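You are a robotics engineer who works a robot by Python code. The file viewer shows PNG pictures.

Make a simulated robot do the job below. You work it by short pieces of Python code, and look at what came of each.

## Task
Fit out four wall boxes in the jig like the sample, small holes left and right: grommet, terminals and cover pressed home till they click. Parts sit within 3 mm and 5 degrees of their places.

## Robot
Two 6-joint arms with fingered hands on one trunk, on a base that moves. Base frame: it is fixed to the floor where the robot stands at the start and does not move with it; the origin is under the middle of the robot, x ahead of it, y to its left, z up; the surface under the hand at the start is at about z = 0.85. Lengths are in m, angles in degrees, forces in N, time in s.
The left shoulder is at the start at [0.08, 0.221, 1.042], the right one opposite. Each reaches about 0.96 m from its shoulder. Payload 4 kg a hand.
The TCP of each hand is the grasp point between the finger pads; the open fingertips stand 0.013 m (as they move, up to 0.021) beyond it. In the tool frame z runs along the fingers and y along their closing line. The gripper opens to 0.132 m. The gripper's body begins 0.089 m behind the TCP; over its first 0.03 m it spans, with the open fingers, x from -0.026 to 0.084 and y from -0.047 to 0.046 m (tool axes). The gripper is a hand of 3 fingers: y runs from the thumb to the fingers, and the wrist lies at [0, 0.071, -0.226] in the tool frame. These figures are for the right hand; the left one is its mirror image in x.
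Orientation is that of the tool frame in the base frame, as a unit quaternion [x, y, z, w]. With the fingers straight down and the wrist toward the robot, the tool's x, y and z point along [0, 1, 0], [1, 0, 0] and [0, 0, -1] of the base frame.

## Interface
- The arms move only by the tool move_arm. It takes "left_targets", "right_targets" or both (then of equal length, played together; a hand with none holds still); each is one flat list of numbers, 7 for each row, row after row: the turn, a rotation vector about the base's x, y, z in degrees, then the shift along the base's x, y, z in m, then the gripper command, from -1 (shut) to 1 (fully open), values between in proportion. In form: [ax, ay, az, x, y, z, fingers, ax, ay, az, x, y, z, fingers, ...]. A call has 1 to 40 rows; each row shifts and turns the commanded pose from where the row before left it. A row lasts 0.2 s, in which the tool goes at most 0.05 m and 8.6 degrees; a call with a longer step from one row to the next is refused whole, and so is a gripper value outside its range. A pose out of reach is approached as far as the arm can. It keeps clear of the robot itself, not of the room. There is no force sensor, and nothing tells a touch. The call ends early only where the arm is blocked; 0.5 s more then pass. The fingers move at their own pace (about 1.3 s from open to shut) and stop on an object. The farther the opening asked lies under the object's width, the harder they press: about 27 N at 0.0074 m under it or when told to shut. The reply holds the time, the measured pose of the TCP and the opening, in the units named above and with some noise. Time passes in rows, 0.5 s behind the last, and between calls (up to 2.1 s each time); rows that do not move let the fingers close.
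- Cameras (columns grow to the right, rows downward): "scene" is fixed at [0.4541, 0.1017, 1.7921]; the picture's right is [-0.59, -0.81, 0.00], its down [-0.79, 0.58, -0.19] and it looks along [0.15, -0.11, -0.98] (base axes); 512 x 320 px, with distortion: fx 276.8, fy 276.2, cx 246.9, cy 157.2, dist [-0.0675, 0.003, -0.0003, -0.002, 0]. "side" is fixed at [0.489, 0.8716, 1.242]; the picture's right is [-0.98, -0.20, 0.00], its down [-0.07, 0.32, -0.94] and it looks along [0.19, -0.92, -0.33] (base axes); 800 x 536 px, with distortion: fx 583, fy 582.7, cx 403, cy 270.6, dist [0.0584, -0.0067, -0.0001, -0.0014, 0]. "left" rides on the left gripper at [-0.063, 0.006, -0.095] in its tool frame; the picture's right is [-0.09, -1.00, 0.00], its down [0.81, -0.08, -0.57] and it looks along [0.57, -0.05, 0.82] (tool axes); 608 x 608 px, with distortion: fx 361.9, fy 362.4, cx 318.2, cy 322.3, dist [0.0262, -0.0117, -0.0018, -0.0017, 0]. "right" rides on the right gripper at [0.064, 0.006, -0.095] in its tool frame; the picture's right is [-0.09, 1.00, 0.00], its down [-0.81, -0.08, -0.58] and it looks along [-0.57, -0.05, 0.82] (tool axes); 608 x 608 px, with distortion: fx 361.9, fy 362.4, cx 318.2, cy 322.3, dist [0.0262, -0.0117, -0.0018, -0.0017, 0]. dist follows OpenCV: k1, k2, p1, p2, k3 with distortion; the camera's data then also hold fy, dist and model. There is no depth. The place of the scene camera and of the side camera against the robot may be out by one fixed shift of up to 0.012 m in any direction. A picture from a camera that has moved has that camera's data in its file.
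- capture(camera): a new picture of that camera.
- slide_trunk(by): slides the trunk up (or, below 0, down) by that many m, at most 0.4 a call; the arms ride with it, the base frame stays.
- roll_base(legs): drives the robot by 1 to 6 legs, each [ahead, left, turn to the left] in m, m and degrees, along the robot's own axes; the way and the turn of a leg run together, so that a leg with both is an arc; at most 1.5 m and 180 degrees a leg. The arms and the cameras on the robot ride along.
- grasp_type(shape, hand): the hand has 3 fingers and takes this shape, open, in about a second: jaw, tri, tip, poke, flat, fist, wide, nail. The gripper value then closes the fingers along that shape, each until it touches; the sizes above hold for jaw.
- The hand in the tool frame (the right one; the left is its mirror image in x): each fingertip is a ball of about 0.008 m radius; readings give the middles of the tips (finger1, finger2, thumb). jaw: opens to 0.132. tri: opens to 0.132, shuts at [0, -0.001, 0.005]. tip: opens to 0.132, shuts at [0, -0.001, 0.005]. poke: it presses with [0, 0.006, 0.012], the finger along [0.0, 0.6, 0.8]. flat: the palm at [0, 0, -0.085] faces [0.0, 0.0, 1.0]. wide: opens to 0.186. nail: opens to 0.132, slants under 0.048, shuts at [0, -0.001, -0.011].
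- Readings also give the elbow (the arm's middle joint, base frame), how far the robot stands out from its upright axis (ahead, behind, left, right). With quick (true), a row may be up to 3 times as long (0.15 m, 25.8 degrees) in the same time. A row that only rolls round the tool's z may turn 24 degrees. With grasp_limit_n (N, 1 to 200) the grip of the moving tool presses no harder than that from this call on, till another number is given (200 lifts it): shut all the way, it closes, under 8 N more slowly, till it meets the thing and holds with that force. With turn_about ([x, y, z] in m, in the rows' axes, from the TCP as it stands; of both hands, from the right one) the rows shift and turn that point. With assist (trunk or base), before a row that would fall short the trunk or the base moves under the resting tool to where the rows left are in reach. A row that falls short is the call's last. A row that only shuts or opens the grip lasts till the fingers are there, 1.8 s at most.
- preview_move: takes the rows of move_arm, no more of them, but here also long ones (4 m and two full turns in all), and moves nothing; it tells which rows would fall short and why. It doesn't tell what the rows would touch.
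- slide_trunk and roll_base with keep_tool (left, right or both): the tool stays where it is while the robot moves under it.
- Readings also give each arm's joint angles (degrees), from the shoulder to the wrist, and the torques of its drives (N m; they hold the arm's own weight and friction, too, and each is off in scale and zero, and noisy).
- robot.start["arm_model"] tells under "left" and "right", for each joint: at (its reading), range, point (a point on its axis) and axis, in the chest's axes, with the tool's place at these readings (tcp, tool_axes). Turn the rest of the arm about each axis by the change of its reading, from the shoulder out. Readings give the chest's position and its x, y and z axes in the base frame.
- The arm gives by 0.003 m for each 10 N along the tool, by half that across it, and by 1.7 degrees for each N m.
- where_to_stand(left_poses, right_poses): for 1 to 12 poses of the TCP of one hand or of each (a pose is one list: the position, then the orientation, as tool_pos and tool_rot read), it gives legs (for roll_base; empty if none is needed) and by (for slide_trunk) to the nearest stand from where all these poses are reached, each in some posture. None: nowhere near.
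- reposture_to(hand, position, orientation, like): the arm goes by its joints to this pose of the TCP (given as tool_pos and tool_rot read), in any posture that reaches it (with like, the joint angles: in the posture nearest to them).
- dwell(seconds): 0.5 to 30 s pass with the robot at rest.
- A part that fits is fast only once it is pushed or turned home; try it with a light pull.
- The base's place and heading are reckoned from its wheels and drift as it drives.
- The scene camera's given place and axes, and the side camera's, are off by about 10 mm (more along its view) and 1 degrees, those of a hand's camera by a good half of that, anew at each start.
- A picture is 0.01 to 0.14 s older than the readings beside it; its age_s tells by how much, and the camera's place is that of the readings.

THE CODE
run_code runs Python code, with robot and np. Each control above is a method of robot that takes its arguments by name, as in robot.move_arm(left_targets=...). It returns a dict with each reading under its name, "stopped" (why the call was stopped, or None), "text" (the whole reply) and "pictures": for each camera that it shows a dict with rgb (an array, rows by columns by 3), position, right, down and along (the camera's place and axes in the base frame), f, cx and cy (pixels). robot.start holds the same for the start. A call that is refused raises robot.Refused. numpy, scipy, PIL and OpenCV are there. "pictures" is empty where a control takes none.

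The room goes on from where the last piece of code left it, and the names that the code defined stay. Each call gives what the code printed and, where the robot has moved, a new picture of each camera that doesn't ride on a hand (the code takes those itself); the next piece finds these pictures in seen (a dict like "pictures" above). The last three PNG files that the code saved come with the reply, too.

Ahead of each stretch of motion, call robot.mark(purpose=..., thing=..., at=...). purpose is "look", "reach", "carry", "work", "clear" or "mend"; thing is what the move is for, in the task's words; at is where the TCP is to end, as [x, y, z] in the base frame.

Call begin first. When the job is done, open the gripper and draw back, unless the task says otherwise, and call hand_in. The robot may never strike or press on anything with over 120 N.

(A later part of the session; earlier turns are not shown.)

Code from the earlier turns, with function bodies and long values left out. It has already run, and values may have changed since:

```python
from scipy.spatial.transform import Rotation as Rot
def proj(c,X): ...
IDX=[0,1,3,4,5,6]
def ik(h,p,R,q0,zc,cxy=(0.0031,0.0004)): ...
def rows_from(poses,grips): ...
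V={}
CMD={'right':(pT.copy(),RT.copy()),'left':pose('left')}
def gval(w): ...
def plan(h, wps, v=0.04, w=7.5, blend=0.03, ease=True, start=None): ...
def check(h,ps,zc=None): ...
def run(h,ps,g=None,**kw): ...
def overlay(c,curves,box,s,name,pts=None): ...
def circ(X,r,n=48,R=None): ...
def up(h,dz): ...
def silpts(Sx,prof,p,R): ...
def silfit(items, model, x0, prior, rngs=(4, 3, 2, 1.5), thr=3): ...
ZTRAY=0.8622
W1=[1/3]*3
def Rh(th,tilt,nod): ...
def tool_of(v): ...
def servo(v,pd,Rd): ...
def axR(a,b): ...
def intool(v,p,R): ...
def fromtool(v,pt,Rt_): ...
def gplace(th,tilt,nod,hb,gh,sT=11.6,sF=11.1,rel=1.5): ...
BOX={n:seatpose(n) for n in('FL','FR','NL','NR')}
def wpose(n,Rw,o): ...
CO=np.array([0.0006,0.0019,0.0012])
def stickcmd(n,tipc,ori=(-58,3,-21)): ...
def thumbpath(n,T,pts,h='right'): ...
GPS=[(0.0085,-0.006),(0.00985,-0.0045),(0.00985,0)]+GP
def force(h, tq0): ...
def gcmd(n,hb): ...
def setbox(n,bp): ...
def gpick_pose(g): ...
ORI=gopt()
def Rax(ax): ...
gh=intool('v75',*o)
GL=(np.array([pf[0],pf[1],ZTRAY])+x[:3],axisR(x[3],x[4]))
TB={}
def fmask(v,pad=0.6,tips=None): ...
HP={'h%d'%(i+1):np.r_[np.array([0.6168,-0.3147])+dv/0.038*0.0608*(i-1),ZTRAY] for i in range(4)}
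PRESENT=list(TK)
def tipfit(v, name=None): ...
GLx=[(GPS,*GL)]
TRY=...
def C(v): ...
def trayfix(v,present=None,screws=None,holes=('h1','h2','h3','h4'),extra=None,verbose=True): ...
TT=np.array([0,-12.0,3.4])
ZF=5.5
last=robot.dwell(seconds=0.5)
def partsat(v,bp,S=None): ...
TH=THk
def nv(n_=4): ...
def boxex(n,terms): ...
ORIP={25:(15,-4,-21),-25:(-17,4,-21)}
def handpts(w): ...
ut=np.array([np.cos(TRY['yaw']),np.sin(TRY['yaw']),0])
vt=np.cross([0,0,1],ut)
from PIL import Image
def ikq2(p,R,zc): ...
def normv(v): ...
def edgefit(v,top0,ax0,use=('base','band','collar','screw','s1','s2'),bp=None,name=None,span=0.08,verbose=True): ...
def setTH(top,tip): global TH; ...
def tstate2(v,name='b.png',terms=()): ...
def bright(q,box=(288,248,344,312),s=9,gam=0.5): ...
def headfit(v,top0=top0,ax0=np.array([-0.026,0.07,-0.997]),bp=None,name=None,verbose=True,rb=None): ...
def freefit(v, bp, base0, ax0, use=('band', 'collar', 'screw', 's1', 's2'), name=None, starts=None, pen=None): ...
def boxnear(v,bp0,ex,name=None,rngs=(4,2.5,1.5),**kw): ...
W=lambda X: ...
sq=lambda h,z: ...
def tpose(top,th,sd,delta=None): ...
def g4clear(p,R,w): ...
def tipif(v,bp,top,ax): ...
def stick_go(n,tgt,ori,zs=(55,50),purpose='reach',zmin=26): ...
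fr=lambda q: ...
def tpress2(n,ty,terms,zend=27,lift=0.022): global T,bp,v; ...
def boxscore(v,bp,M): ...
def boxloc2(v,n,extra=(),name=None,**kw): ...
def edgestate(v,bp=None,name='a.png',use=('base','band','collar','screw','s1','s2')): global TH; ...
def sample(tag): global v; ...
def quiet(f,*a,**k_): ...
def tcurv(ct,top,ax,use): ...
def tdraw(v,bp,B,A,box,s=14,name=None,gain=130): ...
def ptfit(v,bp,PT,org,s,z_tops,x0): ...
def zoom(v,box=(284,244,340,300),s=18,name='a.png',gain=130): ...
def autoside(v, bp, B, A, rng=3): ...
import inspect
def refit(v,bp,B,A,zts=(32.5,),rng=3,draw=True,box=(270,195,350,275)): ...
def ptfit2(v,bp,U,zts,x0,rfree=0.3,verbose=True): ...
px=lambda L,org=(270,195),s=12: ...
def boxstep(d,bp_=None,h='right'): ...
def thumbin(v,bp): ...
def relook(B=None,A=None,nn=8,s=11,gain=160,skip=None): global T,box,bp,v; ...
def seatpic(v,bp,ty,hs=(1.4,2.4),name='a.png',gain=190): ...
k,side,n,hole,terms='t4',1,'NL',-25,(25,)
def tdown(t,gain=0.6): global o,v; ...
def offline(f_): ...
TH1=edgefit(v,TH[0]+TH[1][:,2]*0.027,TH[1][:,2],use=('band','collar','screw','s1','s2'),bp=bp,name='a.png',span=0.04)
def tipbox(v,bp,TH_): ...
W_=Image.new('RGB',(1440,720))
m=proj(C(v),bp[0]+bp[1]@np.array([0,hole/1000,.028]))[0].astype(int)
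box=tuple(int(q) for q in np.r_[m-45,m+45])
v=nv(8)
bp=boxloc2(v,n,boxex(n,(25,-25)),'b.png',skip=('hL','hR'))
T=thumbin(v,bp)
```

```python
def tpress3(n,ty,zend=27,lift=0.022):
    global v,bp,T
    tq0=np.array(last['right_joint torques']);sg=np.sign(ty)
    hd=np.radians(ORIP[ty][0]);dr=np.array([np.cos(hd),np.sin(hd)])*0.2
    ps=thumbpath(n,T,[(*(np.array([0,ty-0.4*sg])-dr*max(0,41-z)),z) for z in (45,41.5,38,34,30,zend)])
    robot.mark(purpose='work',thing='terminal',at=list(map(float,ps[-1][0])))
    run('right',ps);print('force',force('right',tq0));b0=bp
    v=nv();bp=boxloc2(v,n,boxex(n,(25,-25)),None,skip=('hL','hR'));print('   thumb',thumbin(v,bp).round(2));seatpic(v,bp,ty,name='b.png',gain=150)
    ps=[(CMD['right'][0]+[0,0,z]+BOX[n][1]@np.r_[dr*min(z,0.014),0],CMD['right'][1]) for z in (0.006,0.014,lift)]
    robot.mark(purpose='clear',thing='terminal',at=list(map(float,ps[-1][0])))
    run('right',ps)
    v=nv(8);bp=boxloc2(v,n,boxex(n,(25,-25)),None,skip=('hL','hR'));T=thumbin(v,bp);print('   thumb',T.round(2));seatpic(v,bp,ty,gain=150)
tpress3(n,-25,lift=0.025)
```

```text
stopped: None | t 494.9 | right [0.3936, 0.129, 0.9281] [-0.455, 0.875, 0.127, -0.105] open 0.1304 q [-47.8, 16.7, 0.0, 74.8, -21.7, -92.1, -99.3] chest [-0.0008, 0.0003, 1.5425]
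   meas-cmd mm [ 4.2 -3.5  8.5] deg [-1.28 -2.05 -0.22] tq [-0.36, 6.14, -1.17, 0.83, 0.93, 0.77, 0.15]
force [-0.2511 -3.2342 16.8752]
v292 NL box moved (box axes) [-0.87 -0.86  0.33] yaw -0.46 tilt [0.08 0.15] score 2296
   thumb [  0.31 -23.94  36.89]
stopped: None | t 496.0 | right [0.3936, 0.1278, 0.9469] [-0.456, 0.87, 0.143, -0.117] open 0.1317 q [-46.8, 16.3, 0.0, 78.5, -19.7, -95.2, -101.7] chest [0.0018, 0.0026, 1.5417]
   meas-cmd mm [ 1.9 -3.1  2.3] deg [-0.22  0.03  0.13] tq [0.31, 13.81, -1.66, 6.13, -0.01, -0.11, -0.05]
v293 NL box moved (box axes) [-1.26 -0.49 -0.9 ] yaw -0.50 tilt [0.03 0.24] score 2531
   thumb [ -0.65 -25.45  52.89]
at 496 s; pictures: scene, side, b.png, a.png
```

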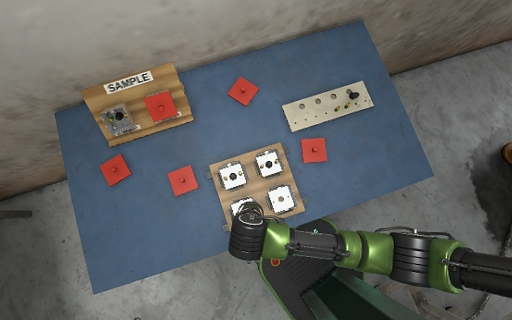

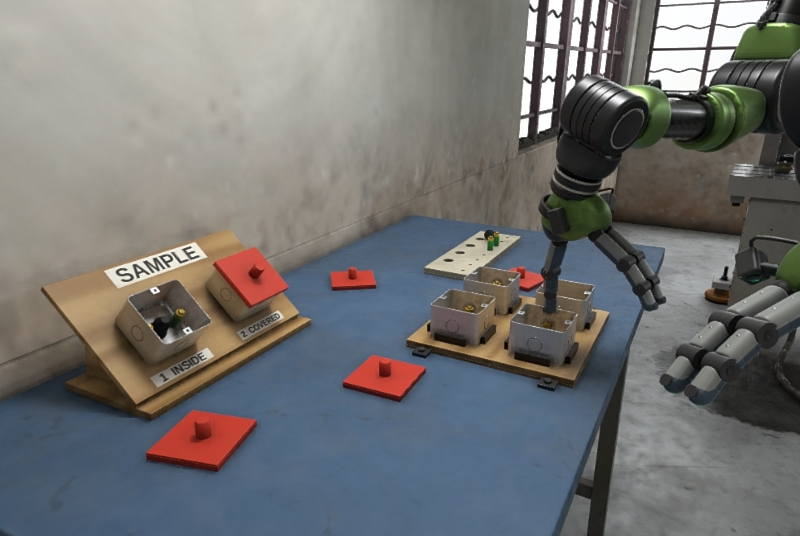

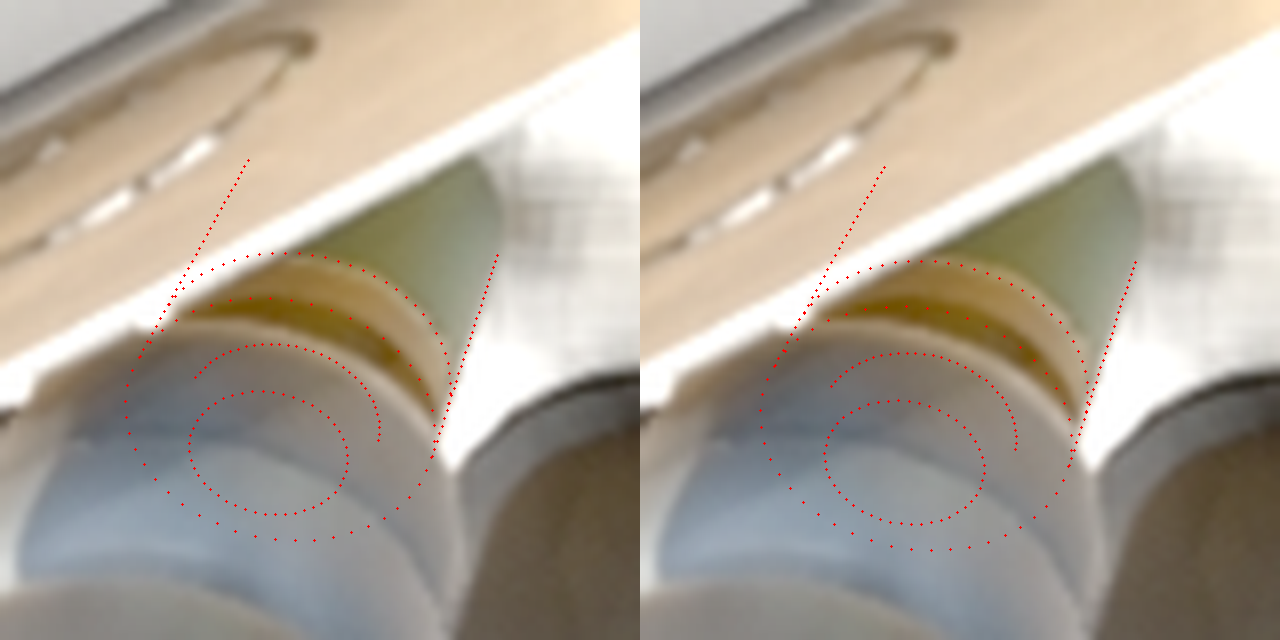

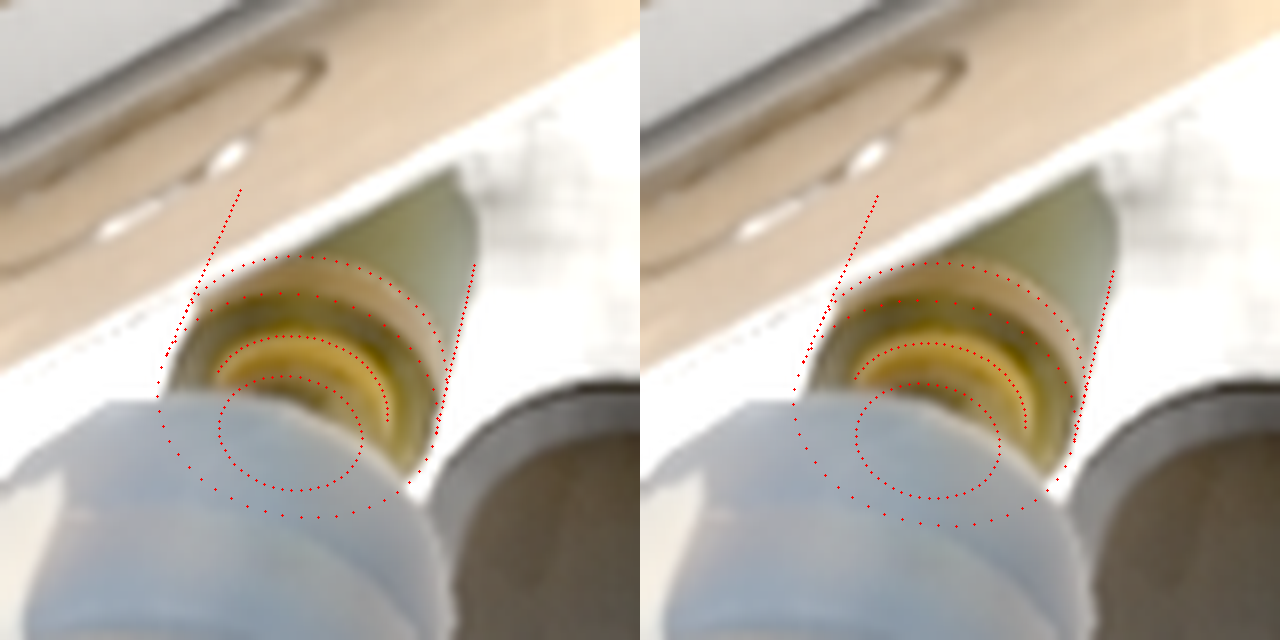

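```python
setbox(n,bp)
print(TRY,np.round(np.array(GPS)*1000,2).tolist(),np.round(np.array(GLx[0][0])*1000,2).tolist(),ut,vt,TT,ZF)
```

```text
{'yaw': np.float64(1.2775105231696693), 'a': 0.155, 'b': 0.05, 'ty': 0.024, 't0': 0.0003, 'tp': 0.038, 'hy': -0.026, 'h0': 0.0, 'hp': 0.06, 'rh': 0.01047, 'rs': 0.00355, 'zs': 0.03033, 'c': array([ 0.5833, -0.336 ])} [[8.5, -6.0], [9.85, -4.5], [9.85, 0.0], [12.43, 0.0], [12.43, 2.47], [9.88, 2.57], [9.88, 17.69], [4.94, 27.7]] [[8.5, -6.0], [9.85, -4.5], [9.85, 0.0], [12.43, 0.0], [12.43, 2.47], [9.88, 2.57], [9.88, 17.69], [4.94, 27.7]] [0.2891 0.9573 0.    ] [-0.9573  0.2891  0.    ] [  0.  -12.    3.4] 5.5
at 496 s; pictures: none, as the robot has not moved
```

```python
GT=np.array([0,-17,4.1]);GA=np.array([12,16,4.9]);GPIN=GT+(GA-GT)*0.513
def gside(az,beta):
    # pinch line level; the hand's body leans by beta toward azimuth az (the camera's side)
    e2=(GA-GT)/np.linalg.norm(GA-GT);e3=np.array([0,0,-1.]);e3-=e2*(e3@e2);e3/=np.linalg.norm(e3);e1=np.cross(e2,e3)
    if e1[0]<0: e1,e2=-e1,-e2
    u=np.array([np.cos(np.radians(az)),np.sin(np.radians(az)),0]);z=np.array([0,0,1.]);w=np.cross(z,u)
    return Rot.from_rotvec(w*np.radians(beta)).as_matrix()@np.array([u,w,z]).T@np.array([e1,e2,e3])
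def gsidepose(GL_,s=14.5,al=8,dz=1.1):
    a=GL_[1][:,2];R=gside(np.degrees(np.arctan2(-a[1],-a[0])),-al);return GL_[0]+a*s/1000+[0,0,dz/1000]-R@GPIN/1000,R
def handroom(p,R,w,present=None):
    H=handpts(w);X=p+H[:,:3]@R.T;r=H[:,3];cc=np.r_[TRY['c'],ZTRAY];a,b=(X-cc)@ut,(X-cc)@vt
    q=np.c_[np.abs(a)-.155,np.abs(b)-.05,X[:,2]-ZTRAY];tr=(np.linalg.norm(np.maximum(q,0),axis=1)+np.minimum(q.max(1),0)-r).min()
    tm=min([1]+[(np.linalg.norm(np.maximum(np.c_[np.linalg.norm((X-TB[q_])[:,:2],axis=1)-.0061,X[:,2]-ZTRAY-.0303],0),axis=1)-r).min() for q_ in (PRESENT if present is None else present)])
    return np.round(np.array([tr,(X[:,2]-0.849-r).min(),tm])*1000,1)
pd,Rp=gsidepose(GL);print(np.linalg.det(Rp),pd,'th',np.degrees(np.arctan2(-Rp[1,1],-Rp[0,1])),handroom(pd,Rp,0.028),handroom(pd,Rp,0.016),g4clear(pd,Rp,0.028))
zc=last['chest position'][2]
def ikfrom(p,R,q0,zc=None):
    q,e,pts=ik('right',np.array(p),R,np.array(q0,float),zc or last['chest position'][2]);return q,e,pts
q,e,pts=ikfrom(pd,Rp,[20,10,0,80,-20,-60,20]);print(q.round(),e);qp=q
def gdroppose(az,beta,al=8+0,s=14.5,out=0.5,dz=0.5,hole_=None):
    gam=np.radians(97.5-al-beta);u=np.array([np.cos(np.radians(az)),np.sin(np.radians(az)),0]);z=np.array([0,0,1.])
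    a=-u*np.sin(gam)+z*np.cos(gam);rad=u*np.cos(gam)+z*np.sin(gam)
    edge=(HP['h4'] if hole_ is None else hole_)-u*(12.43+out)/1000+z*dz/1000;fl=edge+rad*0.01243;R=gside(az,beta)
    return fl+a*s/1000+rad*0.0011-R@GPIN/1000,R
for az in (20,45,72,100,130,160,190,220):
    p_,R_=gdroppose(az,56);q=qp
    for f in np.linspace(0,1,8)[1:]: q,e,pts=ikfrom(pd+(p_-pd)*f,gside(72+(az-72)*f,-8+64*f),q)
    print(az,handroom(p_,R_,0.016),handroom(p_,R_,0.035),q.round(),round(e,4),np.round(pts[3],2))
```

```text
0.9999999999999998 [ 0.5535 -0.4402  0.8782] th 142.358045193713 [ 0.9 14.1 26.2] [ 1.  14.2 27.6] 4.3
[ 29.  47.   0.  12.  12. -97.   3.] 0.01166328636702561
20 [11.1 21.7 22.8] [ 8.3 21.5 16.9] [ 17.  49.   0.  12.   8. -93.  83.] 0.0971 [ 0.38 -0.31  1.33]
45 [11.1 21.7 11. ] [ 8.3 21.5  6.3] [ 12.  47.   0.  12.  -8. -95.  66.] 0.0787 [ 0.38 -0.28  1.32]
72 [ 8.5 21.7 -4. ] [ 8.3 21.5 -7. ] [  7.  44.   0.  12. -24. -93.  51.] 0.0481 [ 0.37 -0.26  1.3 ]
100 [ 8.5 21.7  6.7] [ 8.3 21.5  6.7] [  4.  40.   0.  12. -40. -87.  39.] 0.009 [ 0.35 -0.24  1.28]
130 [11.1 21.7 11.3] [ 8.3 21.5 11.3] [  4.  40.   0.   2. -60. -72.  35.] 0.0342 [ 0.35 -0.24  1.28]
160 [11.1 21.7 21.6] [ 8.3 21.5 23.7] [ 15.   4.   0.  70. -54. -51. -19.] 0.0 [ 0.14 -0.24  1.17]
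190 [11.1 21.7 12.8] [ 8.3 21.5 12.2] [ 29.   3.   0.  71. -19. -23. -76.] 0.0 [ 0.13 -0.25  1.17]
220 [11.1 21.7 15. ] [ 8.5 21.5  9.3] [  39.   13.    0.   58.   48.  -33. -163.] 0.0 [ 0.18 -0.3   1.19]
at 496 s; pictures: none, as the robot has not moved
```

```python
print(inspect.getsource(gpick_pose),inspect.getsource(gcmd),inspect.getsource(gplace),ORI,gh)
for zc in (1.34,1.40,1.45,1.50):
    qp,e,pts=ikfrom(pd,Rp,[20,10,0,80,-20,-60,20],zc);print('chest',zc,'pick',qp.round(),round(e,4))
    for az in (100,115,130,145,160):
        p_,R_=gdroppose(az,56);q=qp;worst=0
        for f in np.linspace(0,1,8)[1:]: q,e,pts=ikfrom(pd+(p_-pd)*f,gside(72+(az-72)*f,-8+64*f),q,zc);worst=max(worst,e)
        print('   ',az,handroom(p_,R_,0.035),q.round(),round(worst,4),np.round(pts[3],2))
    print('   NR grom',ikq2(*gcmd('NR',6.5),zc),ikq2(*gcmd('NR',72),zc))
    print('   NR stick',ikq2(*stickcmd('NR',(0,0,70)),zc),ikq2(*stickcmd('NR',(0,-25,70),ORIP[-25]),zc),ikq2(*stickcmd('NR',(0,25,70),ORIP[25]),zc))
    print('   NR terms',ikq2(*wpose('NR',Rh(-21,0,-3),np.array([1,-18,105.])),zc),ikq2(*wpose('NR',Rh(21,0,-3),np.array([1,18,105.])),zc))
```

```text
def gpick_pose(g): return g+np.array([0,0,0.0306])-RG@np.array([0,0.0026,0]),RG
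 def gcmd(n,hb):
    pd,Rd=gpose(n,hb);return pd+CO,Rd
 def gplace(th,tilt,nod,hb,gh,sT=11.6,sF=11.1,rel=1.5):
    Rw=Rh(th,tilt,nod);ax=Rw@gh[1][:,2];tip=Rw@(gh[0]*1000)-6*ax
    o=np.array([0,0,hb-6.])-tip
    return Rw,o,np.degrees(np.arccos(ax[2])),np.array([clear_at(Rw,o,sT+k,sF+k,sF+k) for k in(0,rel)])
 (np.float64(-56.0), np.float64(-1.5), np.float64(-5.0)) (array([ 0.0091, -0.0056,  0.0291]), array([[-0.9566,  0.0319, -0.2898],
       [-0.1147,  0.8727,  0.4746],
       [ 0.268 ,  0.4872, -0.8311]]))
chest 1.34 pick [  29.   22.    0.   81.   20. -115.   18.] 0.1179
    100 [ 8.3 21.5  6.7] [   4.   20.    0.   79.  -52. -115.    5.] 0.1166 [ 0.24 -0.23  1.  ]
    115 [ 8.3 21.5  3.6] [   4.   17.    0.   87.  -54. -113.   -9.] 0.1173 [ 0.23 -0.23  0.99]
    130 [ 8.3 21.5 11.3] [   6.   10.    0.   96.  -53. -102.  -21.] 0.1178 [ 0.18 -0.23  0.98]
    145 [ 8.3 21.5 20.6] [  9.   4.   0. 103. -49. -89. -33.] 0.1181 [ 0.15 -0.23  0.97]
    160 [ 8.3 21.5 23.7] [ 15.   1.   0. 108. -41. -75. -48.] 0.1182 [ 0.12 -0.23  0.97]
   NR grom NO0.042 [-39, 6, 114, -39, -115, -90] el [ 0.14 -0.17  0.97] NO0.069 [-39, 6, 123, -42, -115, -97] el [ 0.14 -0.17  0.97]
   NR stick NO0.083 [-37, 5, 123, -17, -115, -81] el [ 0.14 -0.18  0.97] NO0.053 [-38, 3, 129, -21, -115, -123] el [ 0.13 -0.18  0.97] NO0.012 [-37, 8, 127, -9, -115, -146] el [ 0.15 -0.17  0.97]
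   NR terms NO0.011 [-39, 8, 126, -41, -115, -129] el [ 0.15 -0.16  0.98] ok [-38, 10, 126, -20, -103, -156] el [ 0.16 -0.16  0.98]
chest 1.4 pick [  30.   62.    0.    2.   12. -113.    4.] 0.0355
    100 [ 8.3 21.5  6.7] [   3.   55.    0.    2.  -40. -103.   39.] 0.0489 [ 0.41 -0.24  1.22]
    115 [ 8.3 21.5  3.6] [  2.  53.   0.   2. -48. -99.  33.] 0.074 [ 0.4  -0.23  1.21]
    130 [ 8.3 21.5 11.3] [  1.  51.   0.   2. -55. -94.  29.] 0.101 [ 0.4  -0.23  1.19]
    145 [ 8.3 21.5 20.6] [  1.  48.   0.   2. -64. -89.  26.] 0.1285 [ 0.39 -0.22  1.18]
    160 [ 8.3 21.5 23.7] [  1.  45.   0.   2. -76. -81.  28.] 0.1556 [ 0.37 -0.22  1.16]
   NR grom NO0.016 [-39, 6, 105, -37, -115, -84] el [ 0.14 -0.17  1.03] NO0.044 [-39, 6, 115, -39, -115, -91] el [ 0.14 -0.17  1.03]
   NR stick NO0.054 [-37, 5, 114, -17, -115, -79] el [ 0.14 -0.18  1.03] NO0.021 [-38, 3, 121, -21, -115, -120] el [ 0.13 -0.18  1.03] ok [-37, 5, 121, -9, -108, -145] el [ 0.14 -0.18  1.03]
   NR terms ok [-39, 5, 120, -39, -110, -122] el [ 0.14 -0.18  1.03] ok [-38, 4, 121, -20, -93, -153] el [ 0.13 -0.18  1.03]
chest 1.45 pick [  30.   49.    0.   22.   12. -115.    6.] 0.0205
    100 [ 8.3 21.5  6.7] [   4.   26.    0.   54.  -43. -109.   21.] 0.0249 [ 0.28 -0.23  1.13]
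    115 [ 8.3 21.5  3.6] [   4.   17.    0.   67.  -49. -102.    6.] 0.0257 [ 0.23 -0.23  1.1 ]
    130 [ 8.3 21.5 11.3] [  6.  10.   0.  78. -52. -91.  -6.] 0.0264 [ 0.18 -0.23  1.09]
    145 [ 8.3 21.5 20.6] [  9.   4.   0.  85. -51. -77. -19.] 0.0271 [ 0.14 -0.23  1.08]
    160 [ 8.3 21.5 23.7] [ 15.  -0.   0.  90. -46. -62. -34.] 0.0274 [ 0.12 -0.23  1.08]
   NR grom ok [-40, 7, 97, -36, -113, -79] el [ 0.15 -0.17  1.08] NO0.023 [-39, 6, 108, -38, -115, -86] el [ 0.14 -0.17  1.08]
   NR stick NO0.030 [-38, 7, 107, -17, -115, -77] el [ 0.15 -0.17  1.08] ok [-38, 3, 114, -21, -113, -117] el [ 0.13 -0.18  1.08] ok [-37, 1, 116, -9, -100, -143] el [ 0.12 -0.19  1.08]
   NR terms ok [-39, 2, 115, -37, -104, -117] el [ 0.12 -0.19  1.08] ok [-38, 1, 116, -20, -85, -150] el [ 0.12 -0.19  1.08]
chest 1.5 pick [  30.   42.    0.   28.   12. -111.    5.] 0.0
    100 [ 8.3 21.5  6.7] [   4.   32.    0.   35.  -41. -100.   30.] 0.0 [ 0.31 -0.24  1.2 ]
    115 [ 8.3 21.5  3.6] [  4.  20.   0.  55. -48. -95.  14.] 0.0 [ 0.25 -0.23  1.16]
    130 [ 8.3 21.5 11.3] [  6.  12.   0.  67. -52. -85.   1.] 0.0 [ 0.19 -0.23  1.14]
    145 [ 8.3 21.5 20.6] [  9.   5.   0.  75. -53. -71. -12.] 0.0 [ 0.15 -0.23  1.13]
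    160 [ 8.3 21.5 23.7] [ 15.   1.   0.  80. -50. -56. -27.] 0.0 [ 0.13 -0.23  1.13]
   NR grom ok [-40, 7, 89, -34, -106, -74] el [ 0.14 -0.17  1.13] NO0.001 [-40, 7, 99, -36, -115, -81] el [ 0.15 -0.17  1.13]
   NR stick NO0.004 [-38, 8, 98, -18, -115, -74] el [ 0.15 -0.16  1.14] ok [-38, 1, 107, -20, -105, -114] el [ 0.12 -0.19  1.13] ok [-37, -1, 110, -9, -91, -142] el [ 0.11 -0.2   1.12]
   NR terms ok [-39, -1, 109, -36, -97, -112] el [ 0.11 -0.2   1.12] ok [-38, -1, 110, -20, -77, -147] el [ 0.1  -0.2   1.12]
at 496 s; pictures: none, as the robot has not moved
```

```python
for zc in (1.5417,1.52):
  for al in (0,3,5):
    pd,Rp=gsidepose(GL,al=al,dz=0.8);o_=[]
    for dz in (0,0.02,0.05):
        q,e,pts=ikfrom(pd+CO+[0,0,dz],Rp,[20,10,0,80,-20,-60,20],zc);o_.append((q[IDX].round().astype(int).tolist(),round(e,4)))
    print(zc,al,handroom(pd,Rp,0.028),o_)
for be in (56,60,63):
    for az in (150,160,170): print(be,az,handroom(*gdroppose(az,be,al=3),0.016),handroom(*gdroppose(az,be,al=3),0.035))
```

```text
1.5417 0 [ 2.7 15.9 23.5] [([26, 47, 12, 7, -96, 10], np.float64(0.0055)), ([26, 43, 23, 8, -105, 11], np.float64(0.0)), ([26, 38, 39, 8, -115, 12], np.float64(0.0007))]
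1.5417 3 [ 2.7 15.9 24.6] [([27, 47, 12, 9, -97, 7], np.float64(0.0073)), ([27, 46, 18, 9, -103, 8], np.float64(0.0)), ([27, 39, 38, 10, -115, 10], np.float64(0.0))]
1.5417 5 [ 1.9 15.1 25.3] [([28, 47, 12, 10, -97, 6], np.float64(0.0087)), ([28, 49, 12, 10, -100, 6], np.float64(0.0008)), ([28, 39, 36, 11, -115, 9], np.float64(0.0))]
1.52 0 [ 2.7 15.9 23.5] [([26, 43, 25, 8, -106, 11], np.float64(0.0)), ([26, 39, 36, 8, -113, 12], np.float64(0.0)), ([26, 42, 33, 8, -115, 12], np.float64(0.0149))]
1.52 3 [ 2.7 15.9 24.6] [([27, 45, 20, 9, -104, 8], np.float64(0.0)), ([27, 40, 34, 10, -113, 10], np.float64(0.0)), ([27, 43, 31, 10, -115, 10], np.float64(0.0139))]
1.52 5 [ 1.9 15.1 25.3] [([28, 49, 12, 10, -101, 6], np.float64(0.0002)), ([28, 40, 32, 11, -112, 8], np.float64(0.0)), ([28, 44, 30, 11, -115, 9], np.float64(0.013))]
56 150 [11.3 21.9 25.6] [ 8.5 21.7 25.6]
56 160 [11.3 21.9 22.3] [ 8.5 21.7 24.4]
56 170 [11.3 21.9 20. ] [ 8.5 21.7 22. ]
60 150 [11.2 13.2 21.7] [ 8.3 13.2 24. ]
60 160 [11.2 13.2 17.8] [ 8.3 13.2 19.9]
60 170 [11.2 13.2 15.9] [ 8.3 13.2 18. ]
63 150 [11.   6.6 18.3] [ 8.   6.6 20.5]
63 160 [11.   6.6 14.5] [ 8.   6.6 16.6]
63 170 [11.   6.6 12.7] [ 8.   6.6 15. ]
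at 496 s; pictures: none, as the robot has not moved
```

```python
def gsidepose(GL_,s=14.5,al=3,dz=0.8,roll=5):
    a=GL_[1][:,2];R=gside(np.degrees(np.arctan2(-a[1],-a[0])),-al);ah=np.r_[a[:2],0]/np.linalg.norm(a[:2])
    Rr=Rot.from_rotvec(ah*np.radians(roll)).as_matrix()
    if (Rr@R)[0,2]<R[0,2]: Rr=Rr.T
    R=Rr@R;return GL_[0]+a*s/1000+[0,0,dz/1000]-R@GPIN/1000,R
for al,roll in ((3,5),(5,5),(5,6.5)):
    pd,Rp=gsidepose(GL,al=al,roll=roll,dz=1.2);o_=[]
    for dz in (-0.003,0.025,0.05):
        q,e,pts=ikfrom(pd+CO+[0,0,dz],Rp,[20,10,0,80,-20,-60,20]);o_.append((q[IDX].round().astype(int).tolist(),round(float(e),4)))
    print(al,roll,handroom(pd,Rp,0.028),handroom(pd,Rp,0.016),o_)
pd,Rp=gsidepose(GL,al=4,roll=5,dz=1.2)
R0=CMD['right'][1];p0=CMD['right'][0];th0=np.degrees(np.arctan2(-R0[1,1],-R0[0,1]));th1=np.degrees(np.arctan2(-Rp[1,1],-Rp[0,1]))-360;print(th0,th1)
def leanR(th,az,b): return Rot.from_rotvec(np.radians(b)*np.array([-np.sin(np.radians(az)),np.cos(np.radians(az)),0])).as_matrix()@Rh(th,0,0)
wps=[(p0+[0.01,0,0.025],R0),(np.array([0.47,0.0,0.985]),leanR(-65,170,8)),(np.array([0.53,-0.17,0.975]),leanR(-120,170,15)),(np.array([0.55,-0.33,0.955]),leanR(-178,165,14)),(pd+CO+[0,0,0.05],leanR(th1,160,9)),(pd+CO+[0,0,0.027],Rp)]
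ps=plan('right',wps,v=0.04,w=8.2,blend=0.02);print(len(ps));check('right',ps)
print([handroom(p-CO,R,0.06).tolist() for p,R in ps[-8:]]);print([round(float((p+handpts(0.13 if i<5 else 0.07)[:,:3]@R.T)[:,2].min()),3) for i,(p,R) in enumerate(ps)])
gs=list(np.interp(np.arange(len(ps)),[0,1,10],[1,1,gval(0.028)]))
r=robot.preview_move(right_targets=rows_from([CMD['right']]+ps+[(pd+CO,Rp)],gs+[gs[-1]]));print(r['text'])
```

```text
3 5 [ 1.2 14.4 24.8] [ 1.7 14.9 25.7] [([28, 40, 27, 10, -101, 7], 0.0), ([28, 35, 41, 10, -110, 9], 0.0), ([28, 33, 48, 10, -115, 10], 0.002)]
5 5 [ 1.3 14.5 25.5] [ 1.7 14.9 26.5] [([29, 41, 24, 11, -100, 5], 0.0), ([29, 35, 40, 11, -110, 7], 0.0), ([29, 33, 47, 12, -115, 8], 0.0018)]
5 6.5 [ 0.7 13.9 25.5] [ 1.3 14.5 26.6] [([29, 38, 30, 11, -101, 5], 0.0), ([29, 33, 43, 11, -110, 7], 0.0), ([29, 32, 50, 12, -115, 8], 0.0012)]
-35.557159288887135 -217.7623069669169
27
ik err 0.0197 min [ -46.    8.   41.  -45. -115. -102.] max [ 28.  35.  93.  11. -97.  10.]
[[74.8, 84.8, 57.8], [69.7, 81.2, 50.3], [64.3, 76.7, 45.9], [59.1, 72.2, 36.0], [54.6, 67.8, 29.9], [50.4, 63.6, 29.1], [38.9, 52.1, 27.9], [27.0, 40.2, 24.2]]
[0.933, 0.948, 0.957, 0.966, 0.975, 0.976, 0.975, 0.974, 0.973, 0.972, 0.972, 0.971, 0.968, 0.964, 0.961, 0.957, 0.953, 0.949, 0.946, 0.943, 0.939, 0.935, 0.93, 0.926, 0.922, 0.911, 0.899]
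right hand would fall short: row 15, 16, 17, 18, 19, 20, 21, 22, 23, 24 (row 15: joint 5 at its end (1 is at the shoulder); short by 0.01 m and 4.0 degrees; another posture of the arm reaches the last pose; with assist the robot looks for a place from which the rows are in reach)
right fingertips at the last pose, as now bent (base frame): [[0.622, -0.476, 0.883], [0.607, -0.495, 0.881], [0.497, -0.395, 0.871]]
at 496 s; pictures: scene, side
```

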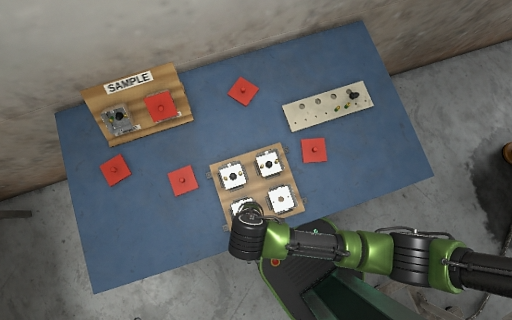

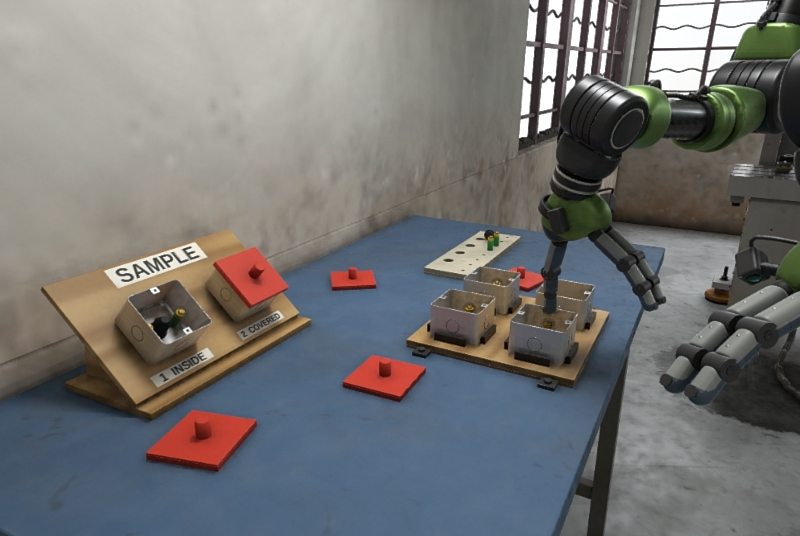

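```python
wps=[(p0+[0.01,0,0.025],R0),(np.array([0.47,0.0,0.985]),leanR(-65,170,10)),(np.array([0.53,-0.17,0.965]),leanR(-120,175,21)),(np.array([0.555,-0.33,0.945]),leanR(-178,170,22)),(pd+CO+[0,0.005,0.047],leanR(th1,160,11)),(pd+CO+[0,0,0.027],Rp)]
ps=plan('right',wps,v=0.04,w=8.2,blend=0.02);print(len(ps));e=check('right',ps)
print([handroom(p-CO,R,0.03).tolist() for p,R in ps[-10:]])
gs=list(np.interp(np.arange(len(ps)),[0,1,10],[1,1,gval(0.028)]))
r=robot.preview_move(right_targets=rows_from([CMD['right']]+ps+[(pd+CO,Rp)],gs+[gs[-1]]));print(r['text'])
if e<1e-3 and 'fall short' not in r['text']:
    robot.mark(purpose='mend',thing='grommet',at=list(map(float,pd)))
    run('right',ps,gs,grasp_limit_n=3)
    v=nv(8);Image.fromarray(np.clip(V[v]['rgb']*1.4,0,255).astype(np.uint8)).save('b.png')
```

```text
27
ik err 0.0000 min [ -46.    5.   41.  -47. -115. -102.] max [ 28.  35.  94.  11. -97.  10.]
[[70.4, 81.3, 68.7], [65.6, 78.0, 52.6], [61.6, 74.8, 39.2], [58.5, 71.7, 31.4], [55.6, 68.8, 29.9], [52.7, 65.9, 23.2], [50.0, 63.2, 20.7], [47.4, 60.6, 25.3], [37.0, 50.2, 29.0], [28.2, 41.4, 28.5]]
every row is in reach
right fingertips at the last pose, as now bent (base frame): [[0.622, -0.476, 0.883], [0.608, -0.495, 0.88], [0.497, -0.395, 0.871]]
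stopped: None | t 502.6 | right [0.5548, -0.4417, 0.9078] [0.894, 0.443, 0.063, 0.012] open 0.0288 q [28.4, 34.9, 0.0, 41.6, 10.3, -110.7, 7.3] chest [0.0022, -0.0013, 1.5419]
   meas-cmd mm [ 1.  -3.7  1.1] deg [0.04 0.12 0.25] tq [-0.31, 16.47, -1.08, 5.72, 0.32, -0.4, 0.0]
at 503 s; pictures: scene, side, b.png
```

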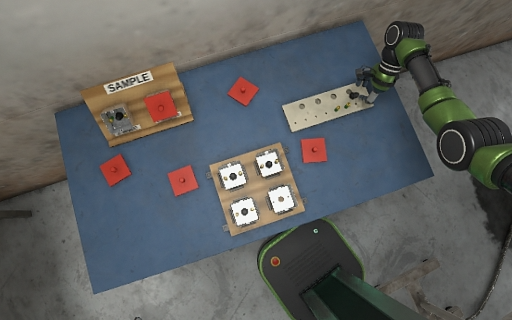

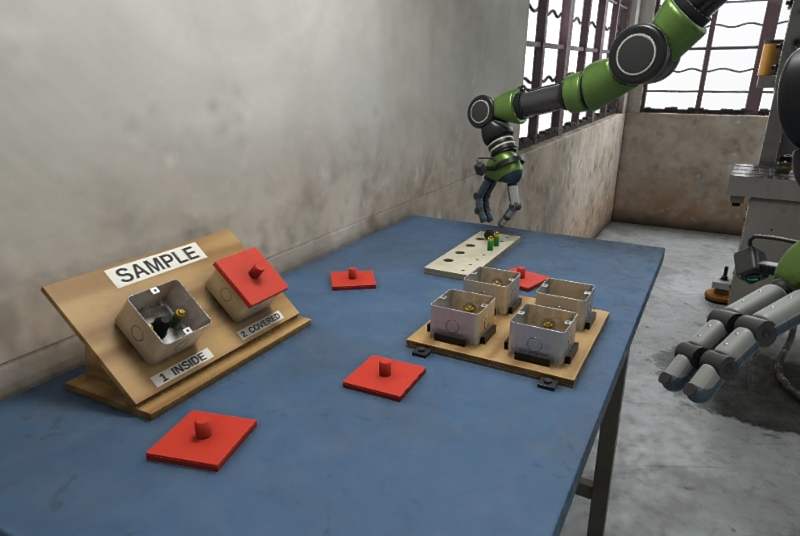

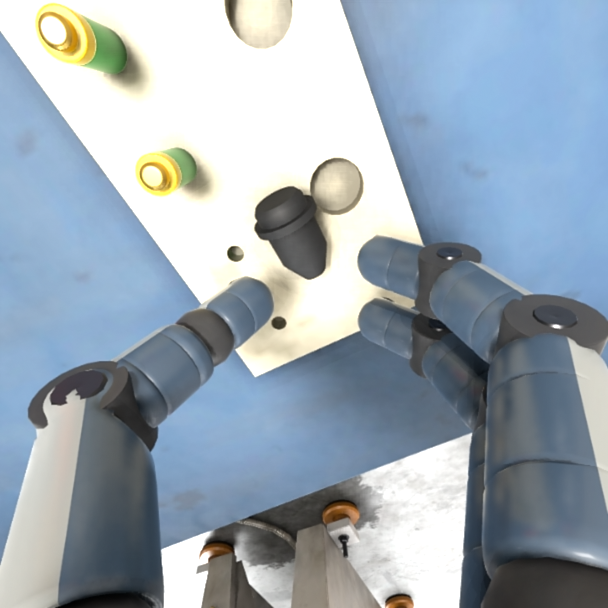

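```python
trayfix(v,PRESENT,PRESENT)
def gfree(v,p0,a0,name='a.png',rngs=(6,4,3,2,1.5),sd=(.003,.003,.0007,.15,.15),prof=None,verbose=True,pad=0.6,s=6):
    c=C(v);M=fmask(v,pad);R0=Rax(a0);prof=prof or GPS
    def m(x,key): return prof,p0+x[:3],R0@axR(x[3],x[4])
    def mk(Sx):
        iu=np.clip(Sx[:,3:5].round().astype(int),0,607);return M[iu[:,1],iu[:,0]]==0
    x,sd_,res,n_,dat=silfit([(c,0,W1,mk)],m,np.zeros(5),list(sd),rngs,thr=4)
    _,p,R=m(x,0);a=R[:,2];tp,tR=tool_of(v)
    if verbose: print(v,'flange',p.round(4),'axis az %.1f elev %.1f'%(np.degrees(np.arctan2(a[1],a[0])),np.degrees(np.arcsin(a[2]))),'in tool',(tR.T@(p-tp)*1000).round(2),(tR.T@a).round(3),'res %.2f n %d'%(res,n_))
    if name:
        cg=dict(c);cg['rgb']=255*(np.clip(c['rgb'],0,255)/200).clip(0,1)**0.55;m_=proj(c,p+a*0.011)[0].astype(int)
        overlay(cg,[proj(c,silpts(dat[0][2],*m(x,0))),(proj(c,circ(HP['h4'],TRY['rh'])),'lime')],np.r_[m_-80,m_+80],s,name)
    return p,R
G=gfree(v,GL[0],GL[1][:,2])
```

```text
v294 fix [ 0.12 -0.58  0.43] [-0.06  0.11 -0.05] ['e+', 'e-', 'f-', 'h3', 'h4', 't5', 't6', 'st7', 'st8'] 0.20
v294 flange [ 0.5619 -0.4205  0.8755] axis az -107.7 elev -10.4 in tool [ 20.56 -10.51  32.23] [-0.942  0.317  0.112] res 0.10 n 205
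at 503 s; pictures: a.png
```

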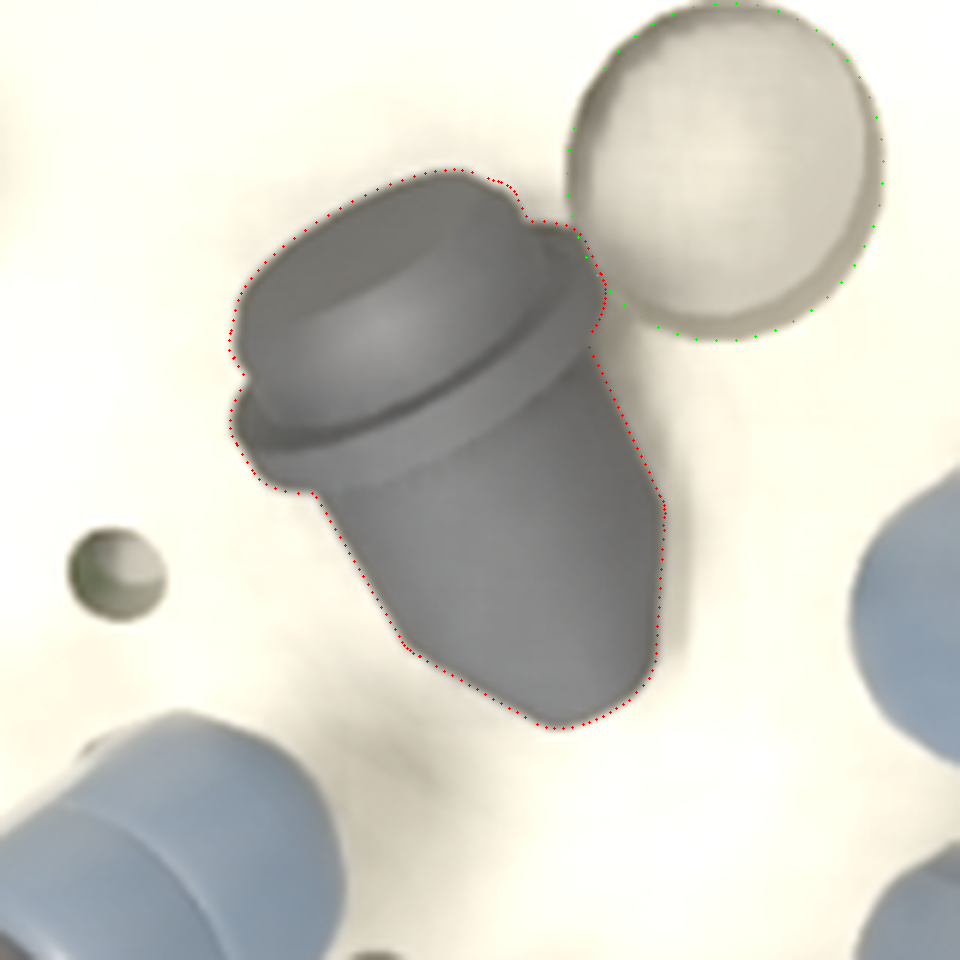

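```python
GL=G;GLx=[(GPS,*G)]
pd,Rp=gsidepose(G,al=4,roll=4,dz=1.5);print(handroom(pd,Rp,0.028),pd)
t=servo(v,pd,Rp);e=t[0]-CMD['right'][0];print(e)
p=CMD['right'][0]+e*[0.7,0.7,1]+[0,0,0.0004]
ps=[(p+[0,0,z],t[1]) for z in (0.018,0.008,0.002,0)];assert check('right',ps)<1e-3
run('right',ps)
v=nv(6);trayfix(v,PRESENT,PRESENT);G=gfree(v,G[0],G[1][:,2])
tp,tR=tool_of(v);pd,Rp=gsidepose(G,al=4,roll=4,dz=1.5);print('move',((pd-tp)*1000).round(2),handroom(tp,tR,0.028))
```

```text
[ 1.4 14.6 24.4] [ 0.5534 -0.4391  0.8783]
[-0.0005  0.0051 -0.028 ]
ik err 0.0000 min [  28.   37.   25.   11. -108.    7.] max [  28.   41.   36.   11. -101.    8.]
stopped: None | t 504.6 | right [0.5546, -0.438, 0.8795] [0.896, 0.441, 0.06, 0.005] open 0.0291 q [28.2, 40.5, 0.0, 26.0, 10.4, -101.8, 6.3] chest [0.0022, -0.0014, 1.5419]
   meas-cmd mm [ 1.2 -3.6  0.4] deg [ 0.22 -0.02  0.35] tq [0.31, 17.58, -1.38, 5.41, 0.2, -0.45, 0.08]
v295 fix [ 0.41  0.08 -0.96] [-0.03  0.2  -0.09] ['e+', 'e-', 'f-', 'h3', 'h4', 't6', 'st8'] 0.21
v295 flange [ 0.5619 -0.4204  0.8755] axis az -107.6 elev -10.3 in tool [20.31 -5.17  4.2 ] [-0.938  0.33   0.107] res 0.10 n 241
move [0.24 0.68 0.33] [ 1.2 14.4 25. ]
at 505 s; pictures: scene, side, a.png
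```

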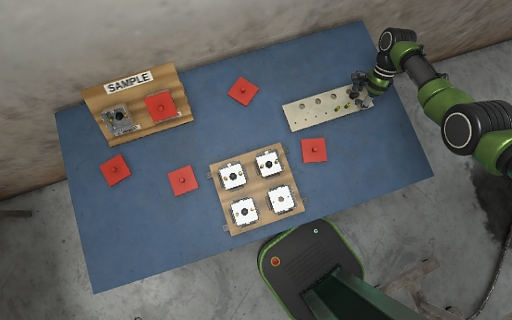

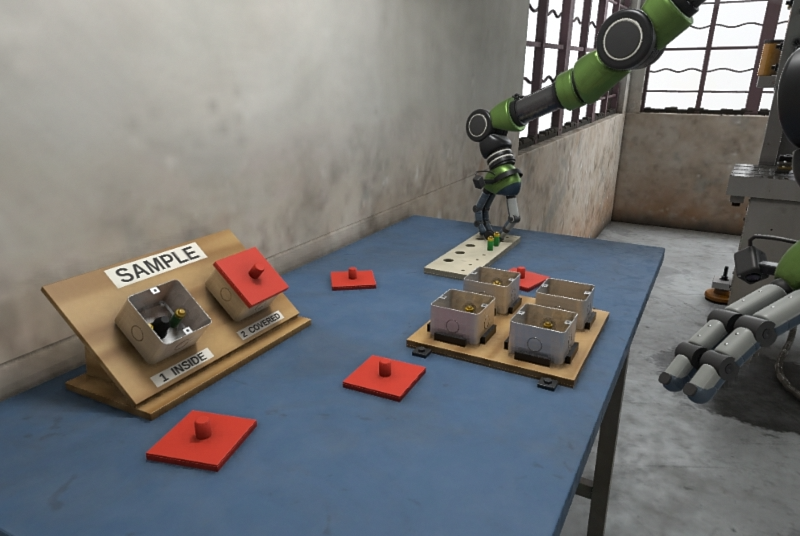

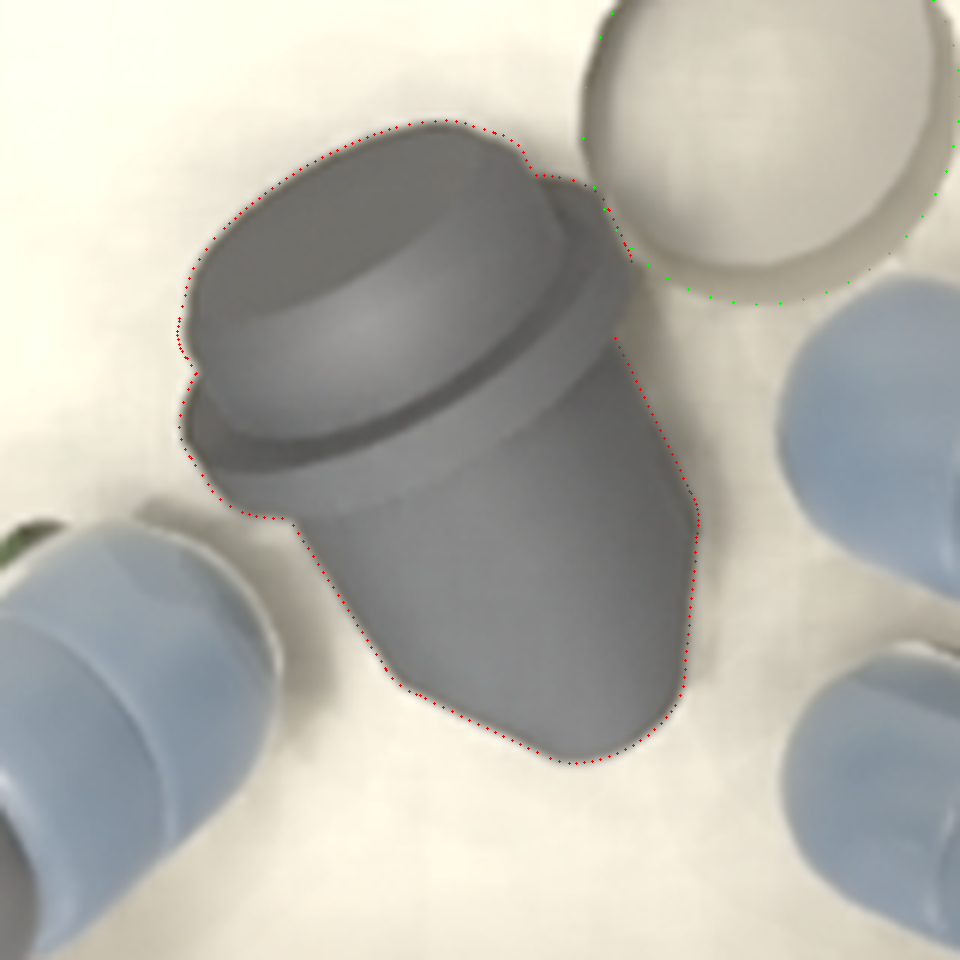

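```python
run('right',[CMD['right']]*3,gval(0.0135),grasp_limit_n=4)
v=nv(6);trayfix(v,PRESENT,PRESENT);G=gfree(v,G[0],G[1][:,2],name='b.png');f_=tipfit(v);GH=intool(v,*G)
Tq=np.array([0,f_[2,0],4.1]);Aq=np.array([12,f_[0,0],4.9]);a=GH[1][:,2];d=(Aq-Tq)/np.linalg.norm(Aq-Tq);nn=np.cross(a,d);nn/=np.linalg.norm(nn)
off=(GH[0]*1000-Tq)@nn;print('axis off the pinch line',off.round(2),nn.round(2),'s',((Tq-GH[0]*1000)@a).round(1),((Aq-GH[0]*1000)@a).round(1))
```

```text
stopped: None | t 506.2 | right [0.5546, -0.438, 0.8795] [0.896, 0.441, 0.06, 0.005] open 0.0155 q [28.2, 40.4, 0.0, 26.1, 10.4, -101.8, 6.3] chest [0.0023, -0.0014, 1.5419]
   meas-cmd mm [ 1.2 -3.6  0.4] deg [ 0.22 -0.02  0.35] tq [0.15, 18.58, -1.04, 5.54, 0.2, -0.32, -0.01]
v296 fix [ 0.32  0.07 -0.99] [-0.03  0.2  -0.11] ['e+', 'e-', 'f-', 'h3', 'h4', 't6', 'st7', 'st8'] 0.22
v296 flange [ 0.5621 -0.4207  0.8753] axis az -105.7 elev -9.2 in tool [20.18 -4.88  4.41] [-0.928  0.362  0.091] res 0.20 n 162
   tips A,B,T (y,z) [[16.09, 3.69], [13.08, 4.66], [-16.2, 3.62]] read [ 15.8  12.9 -15.5]
axis off the pinch line -1.25 [-0.08  0.05 -1.  ] s 14.6 15.2
at 506 s; pictures: scene, side, b.png
```

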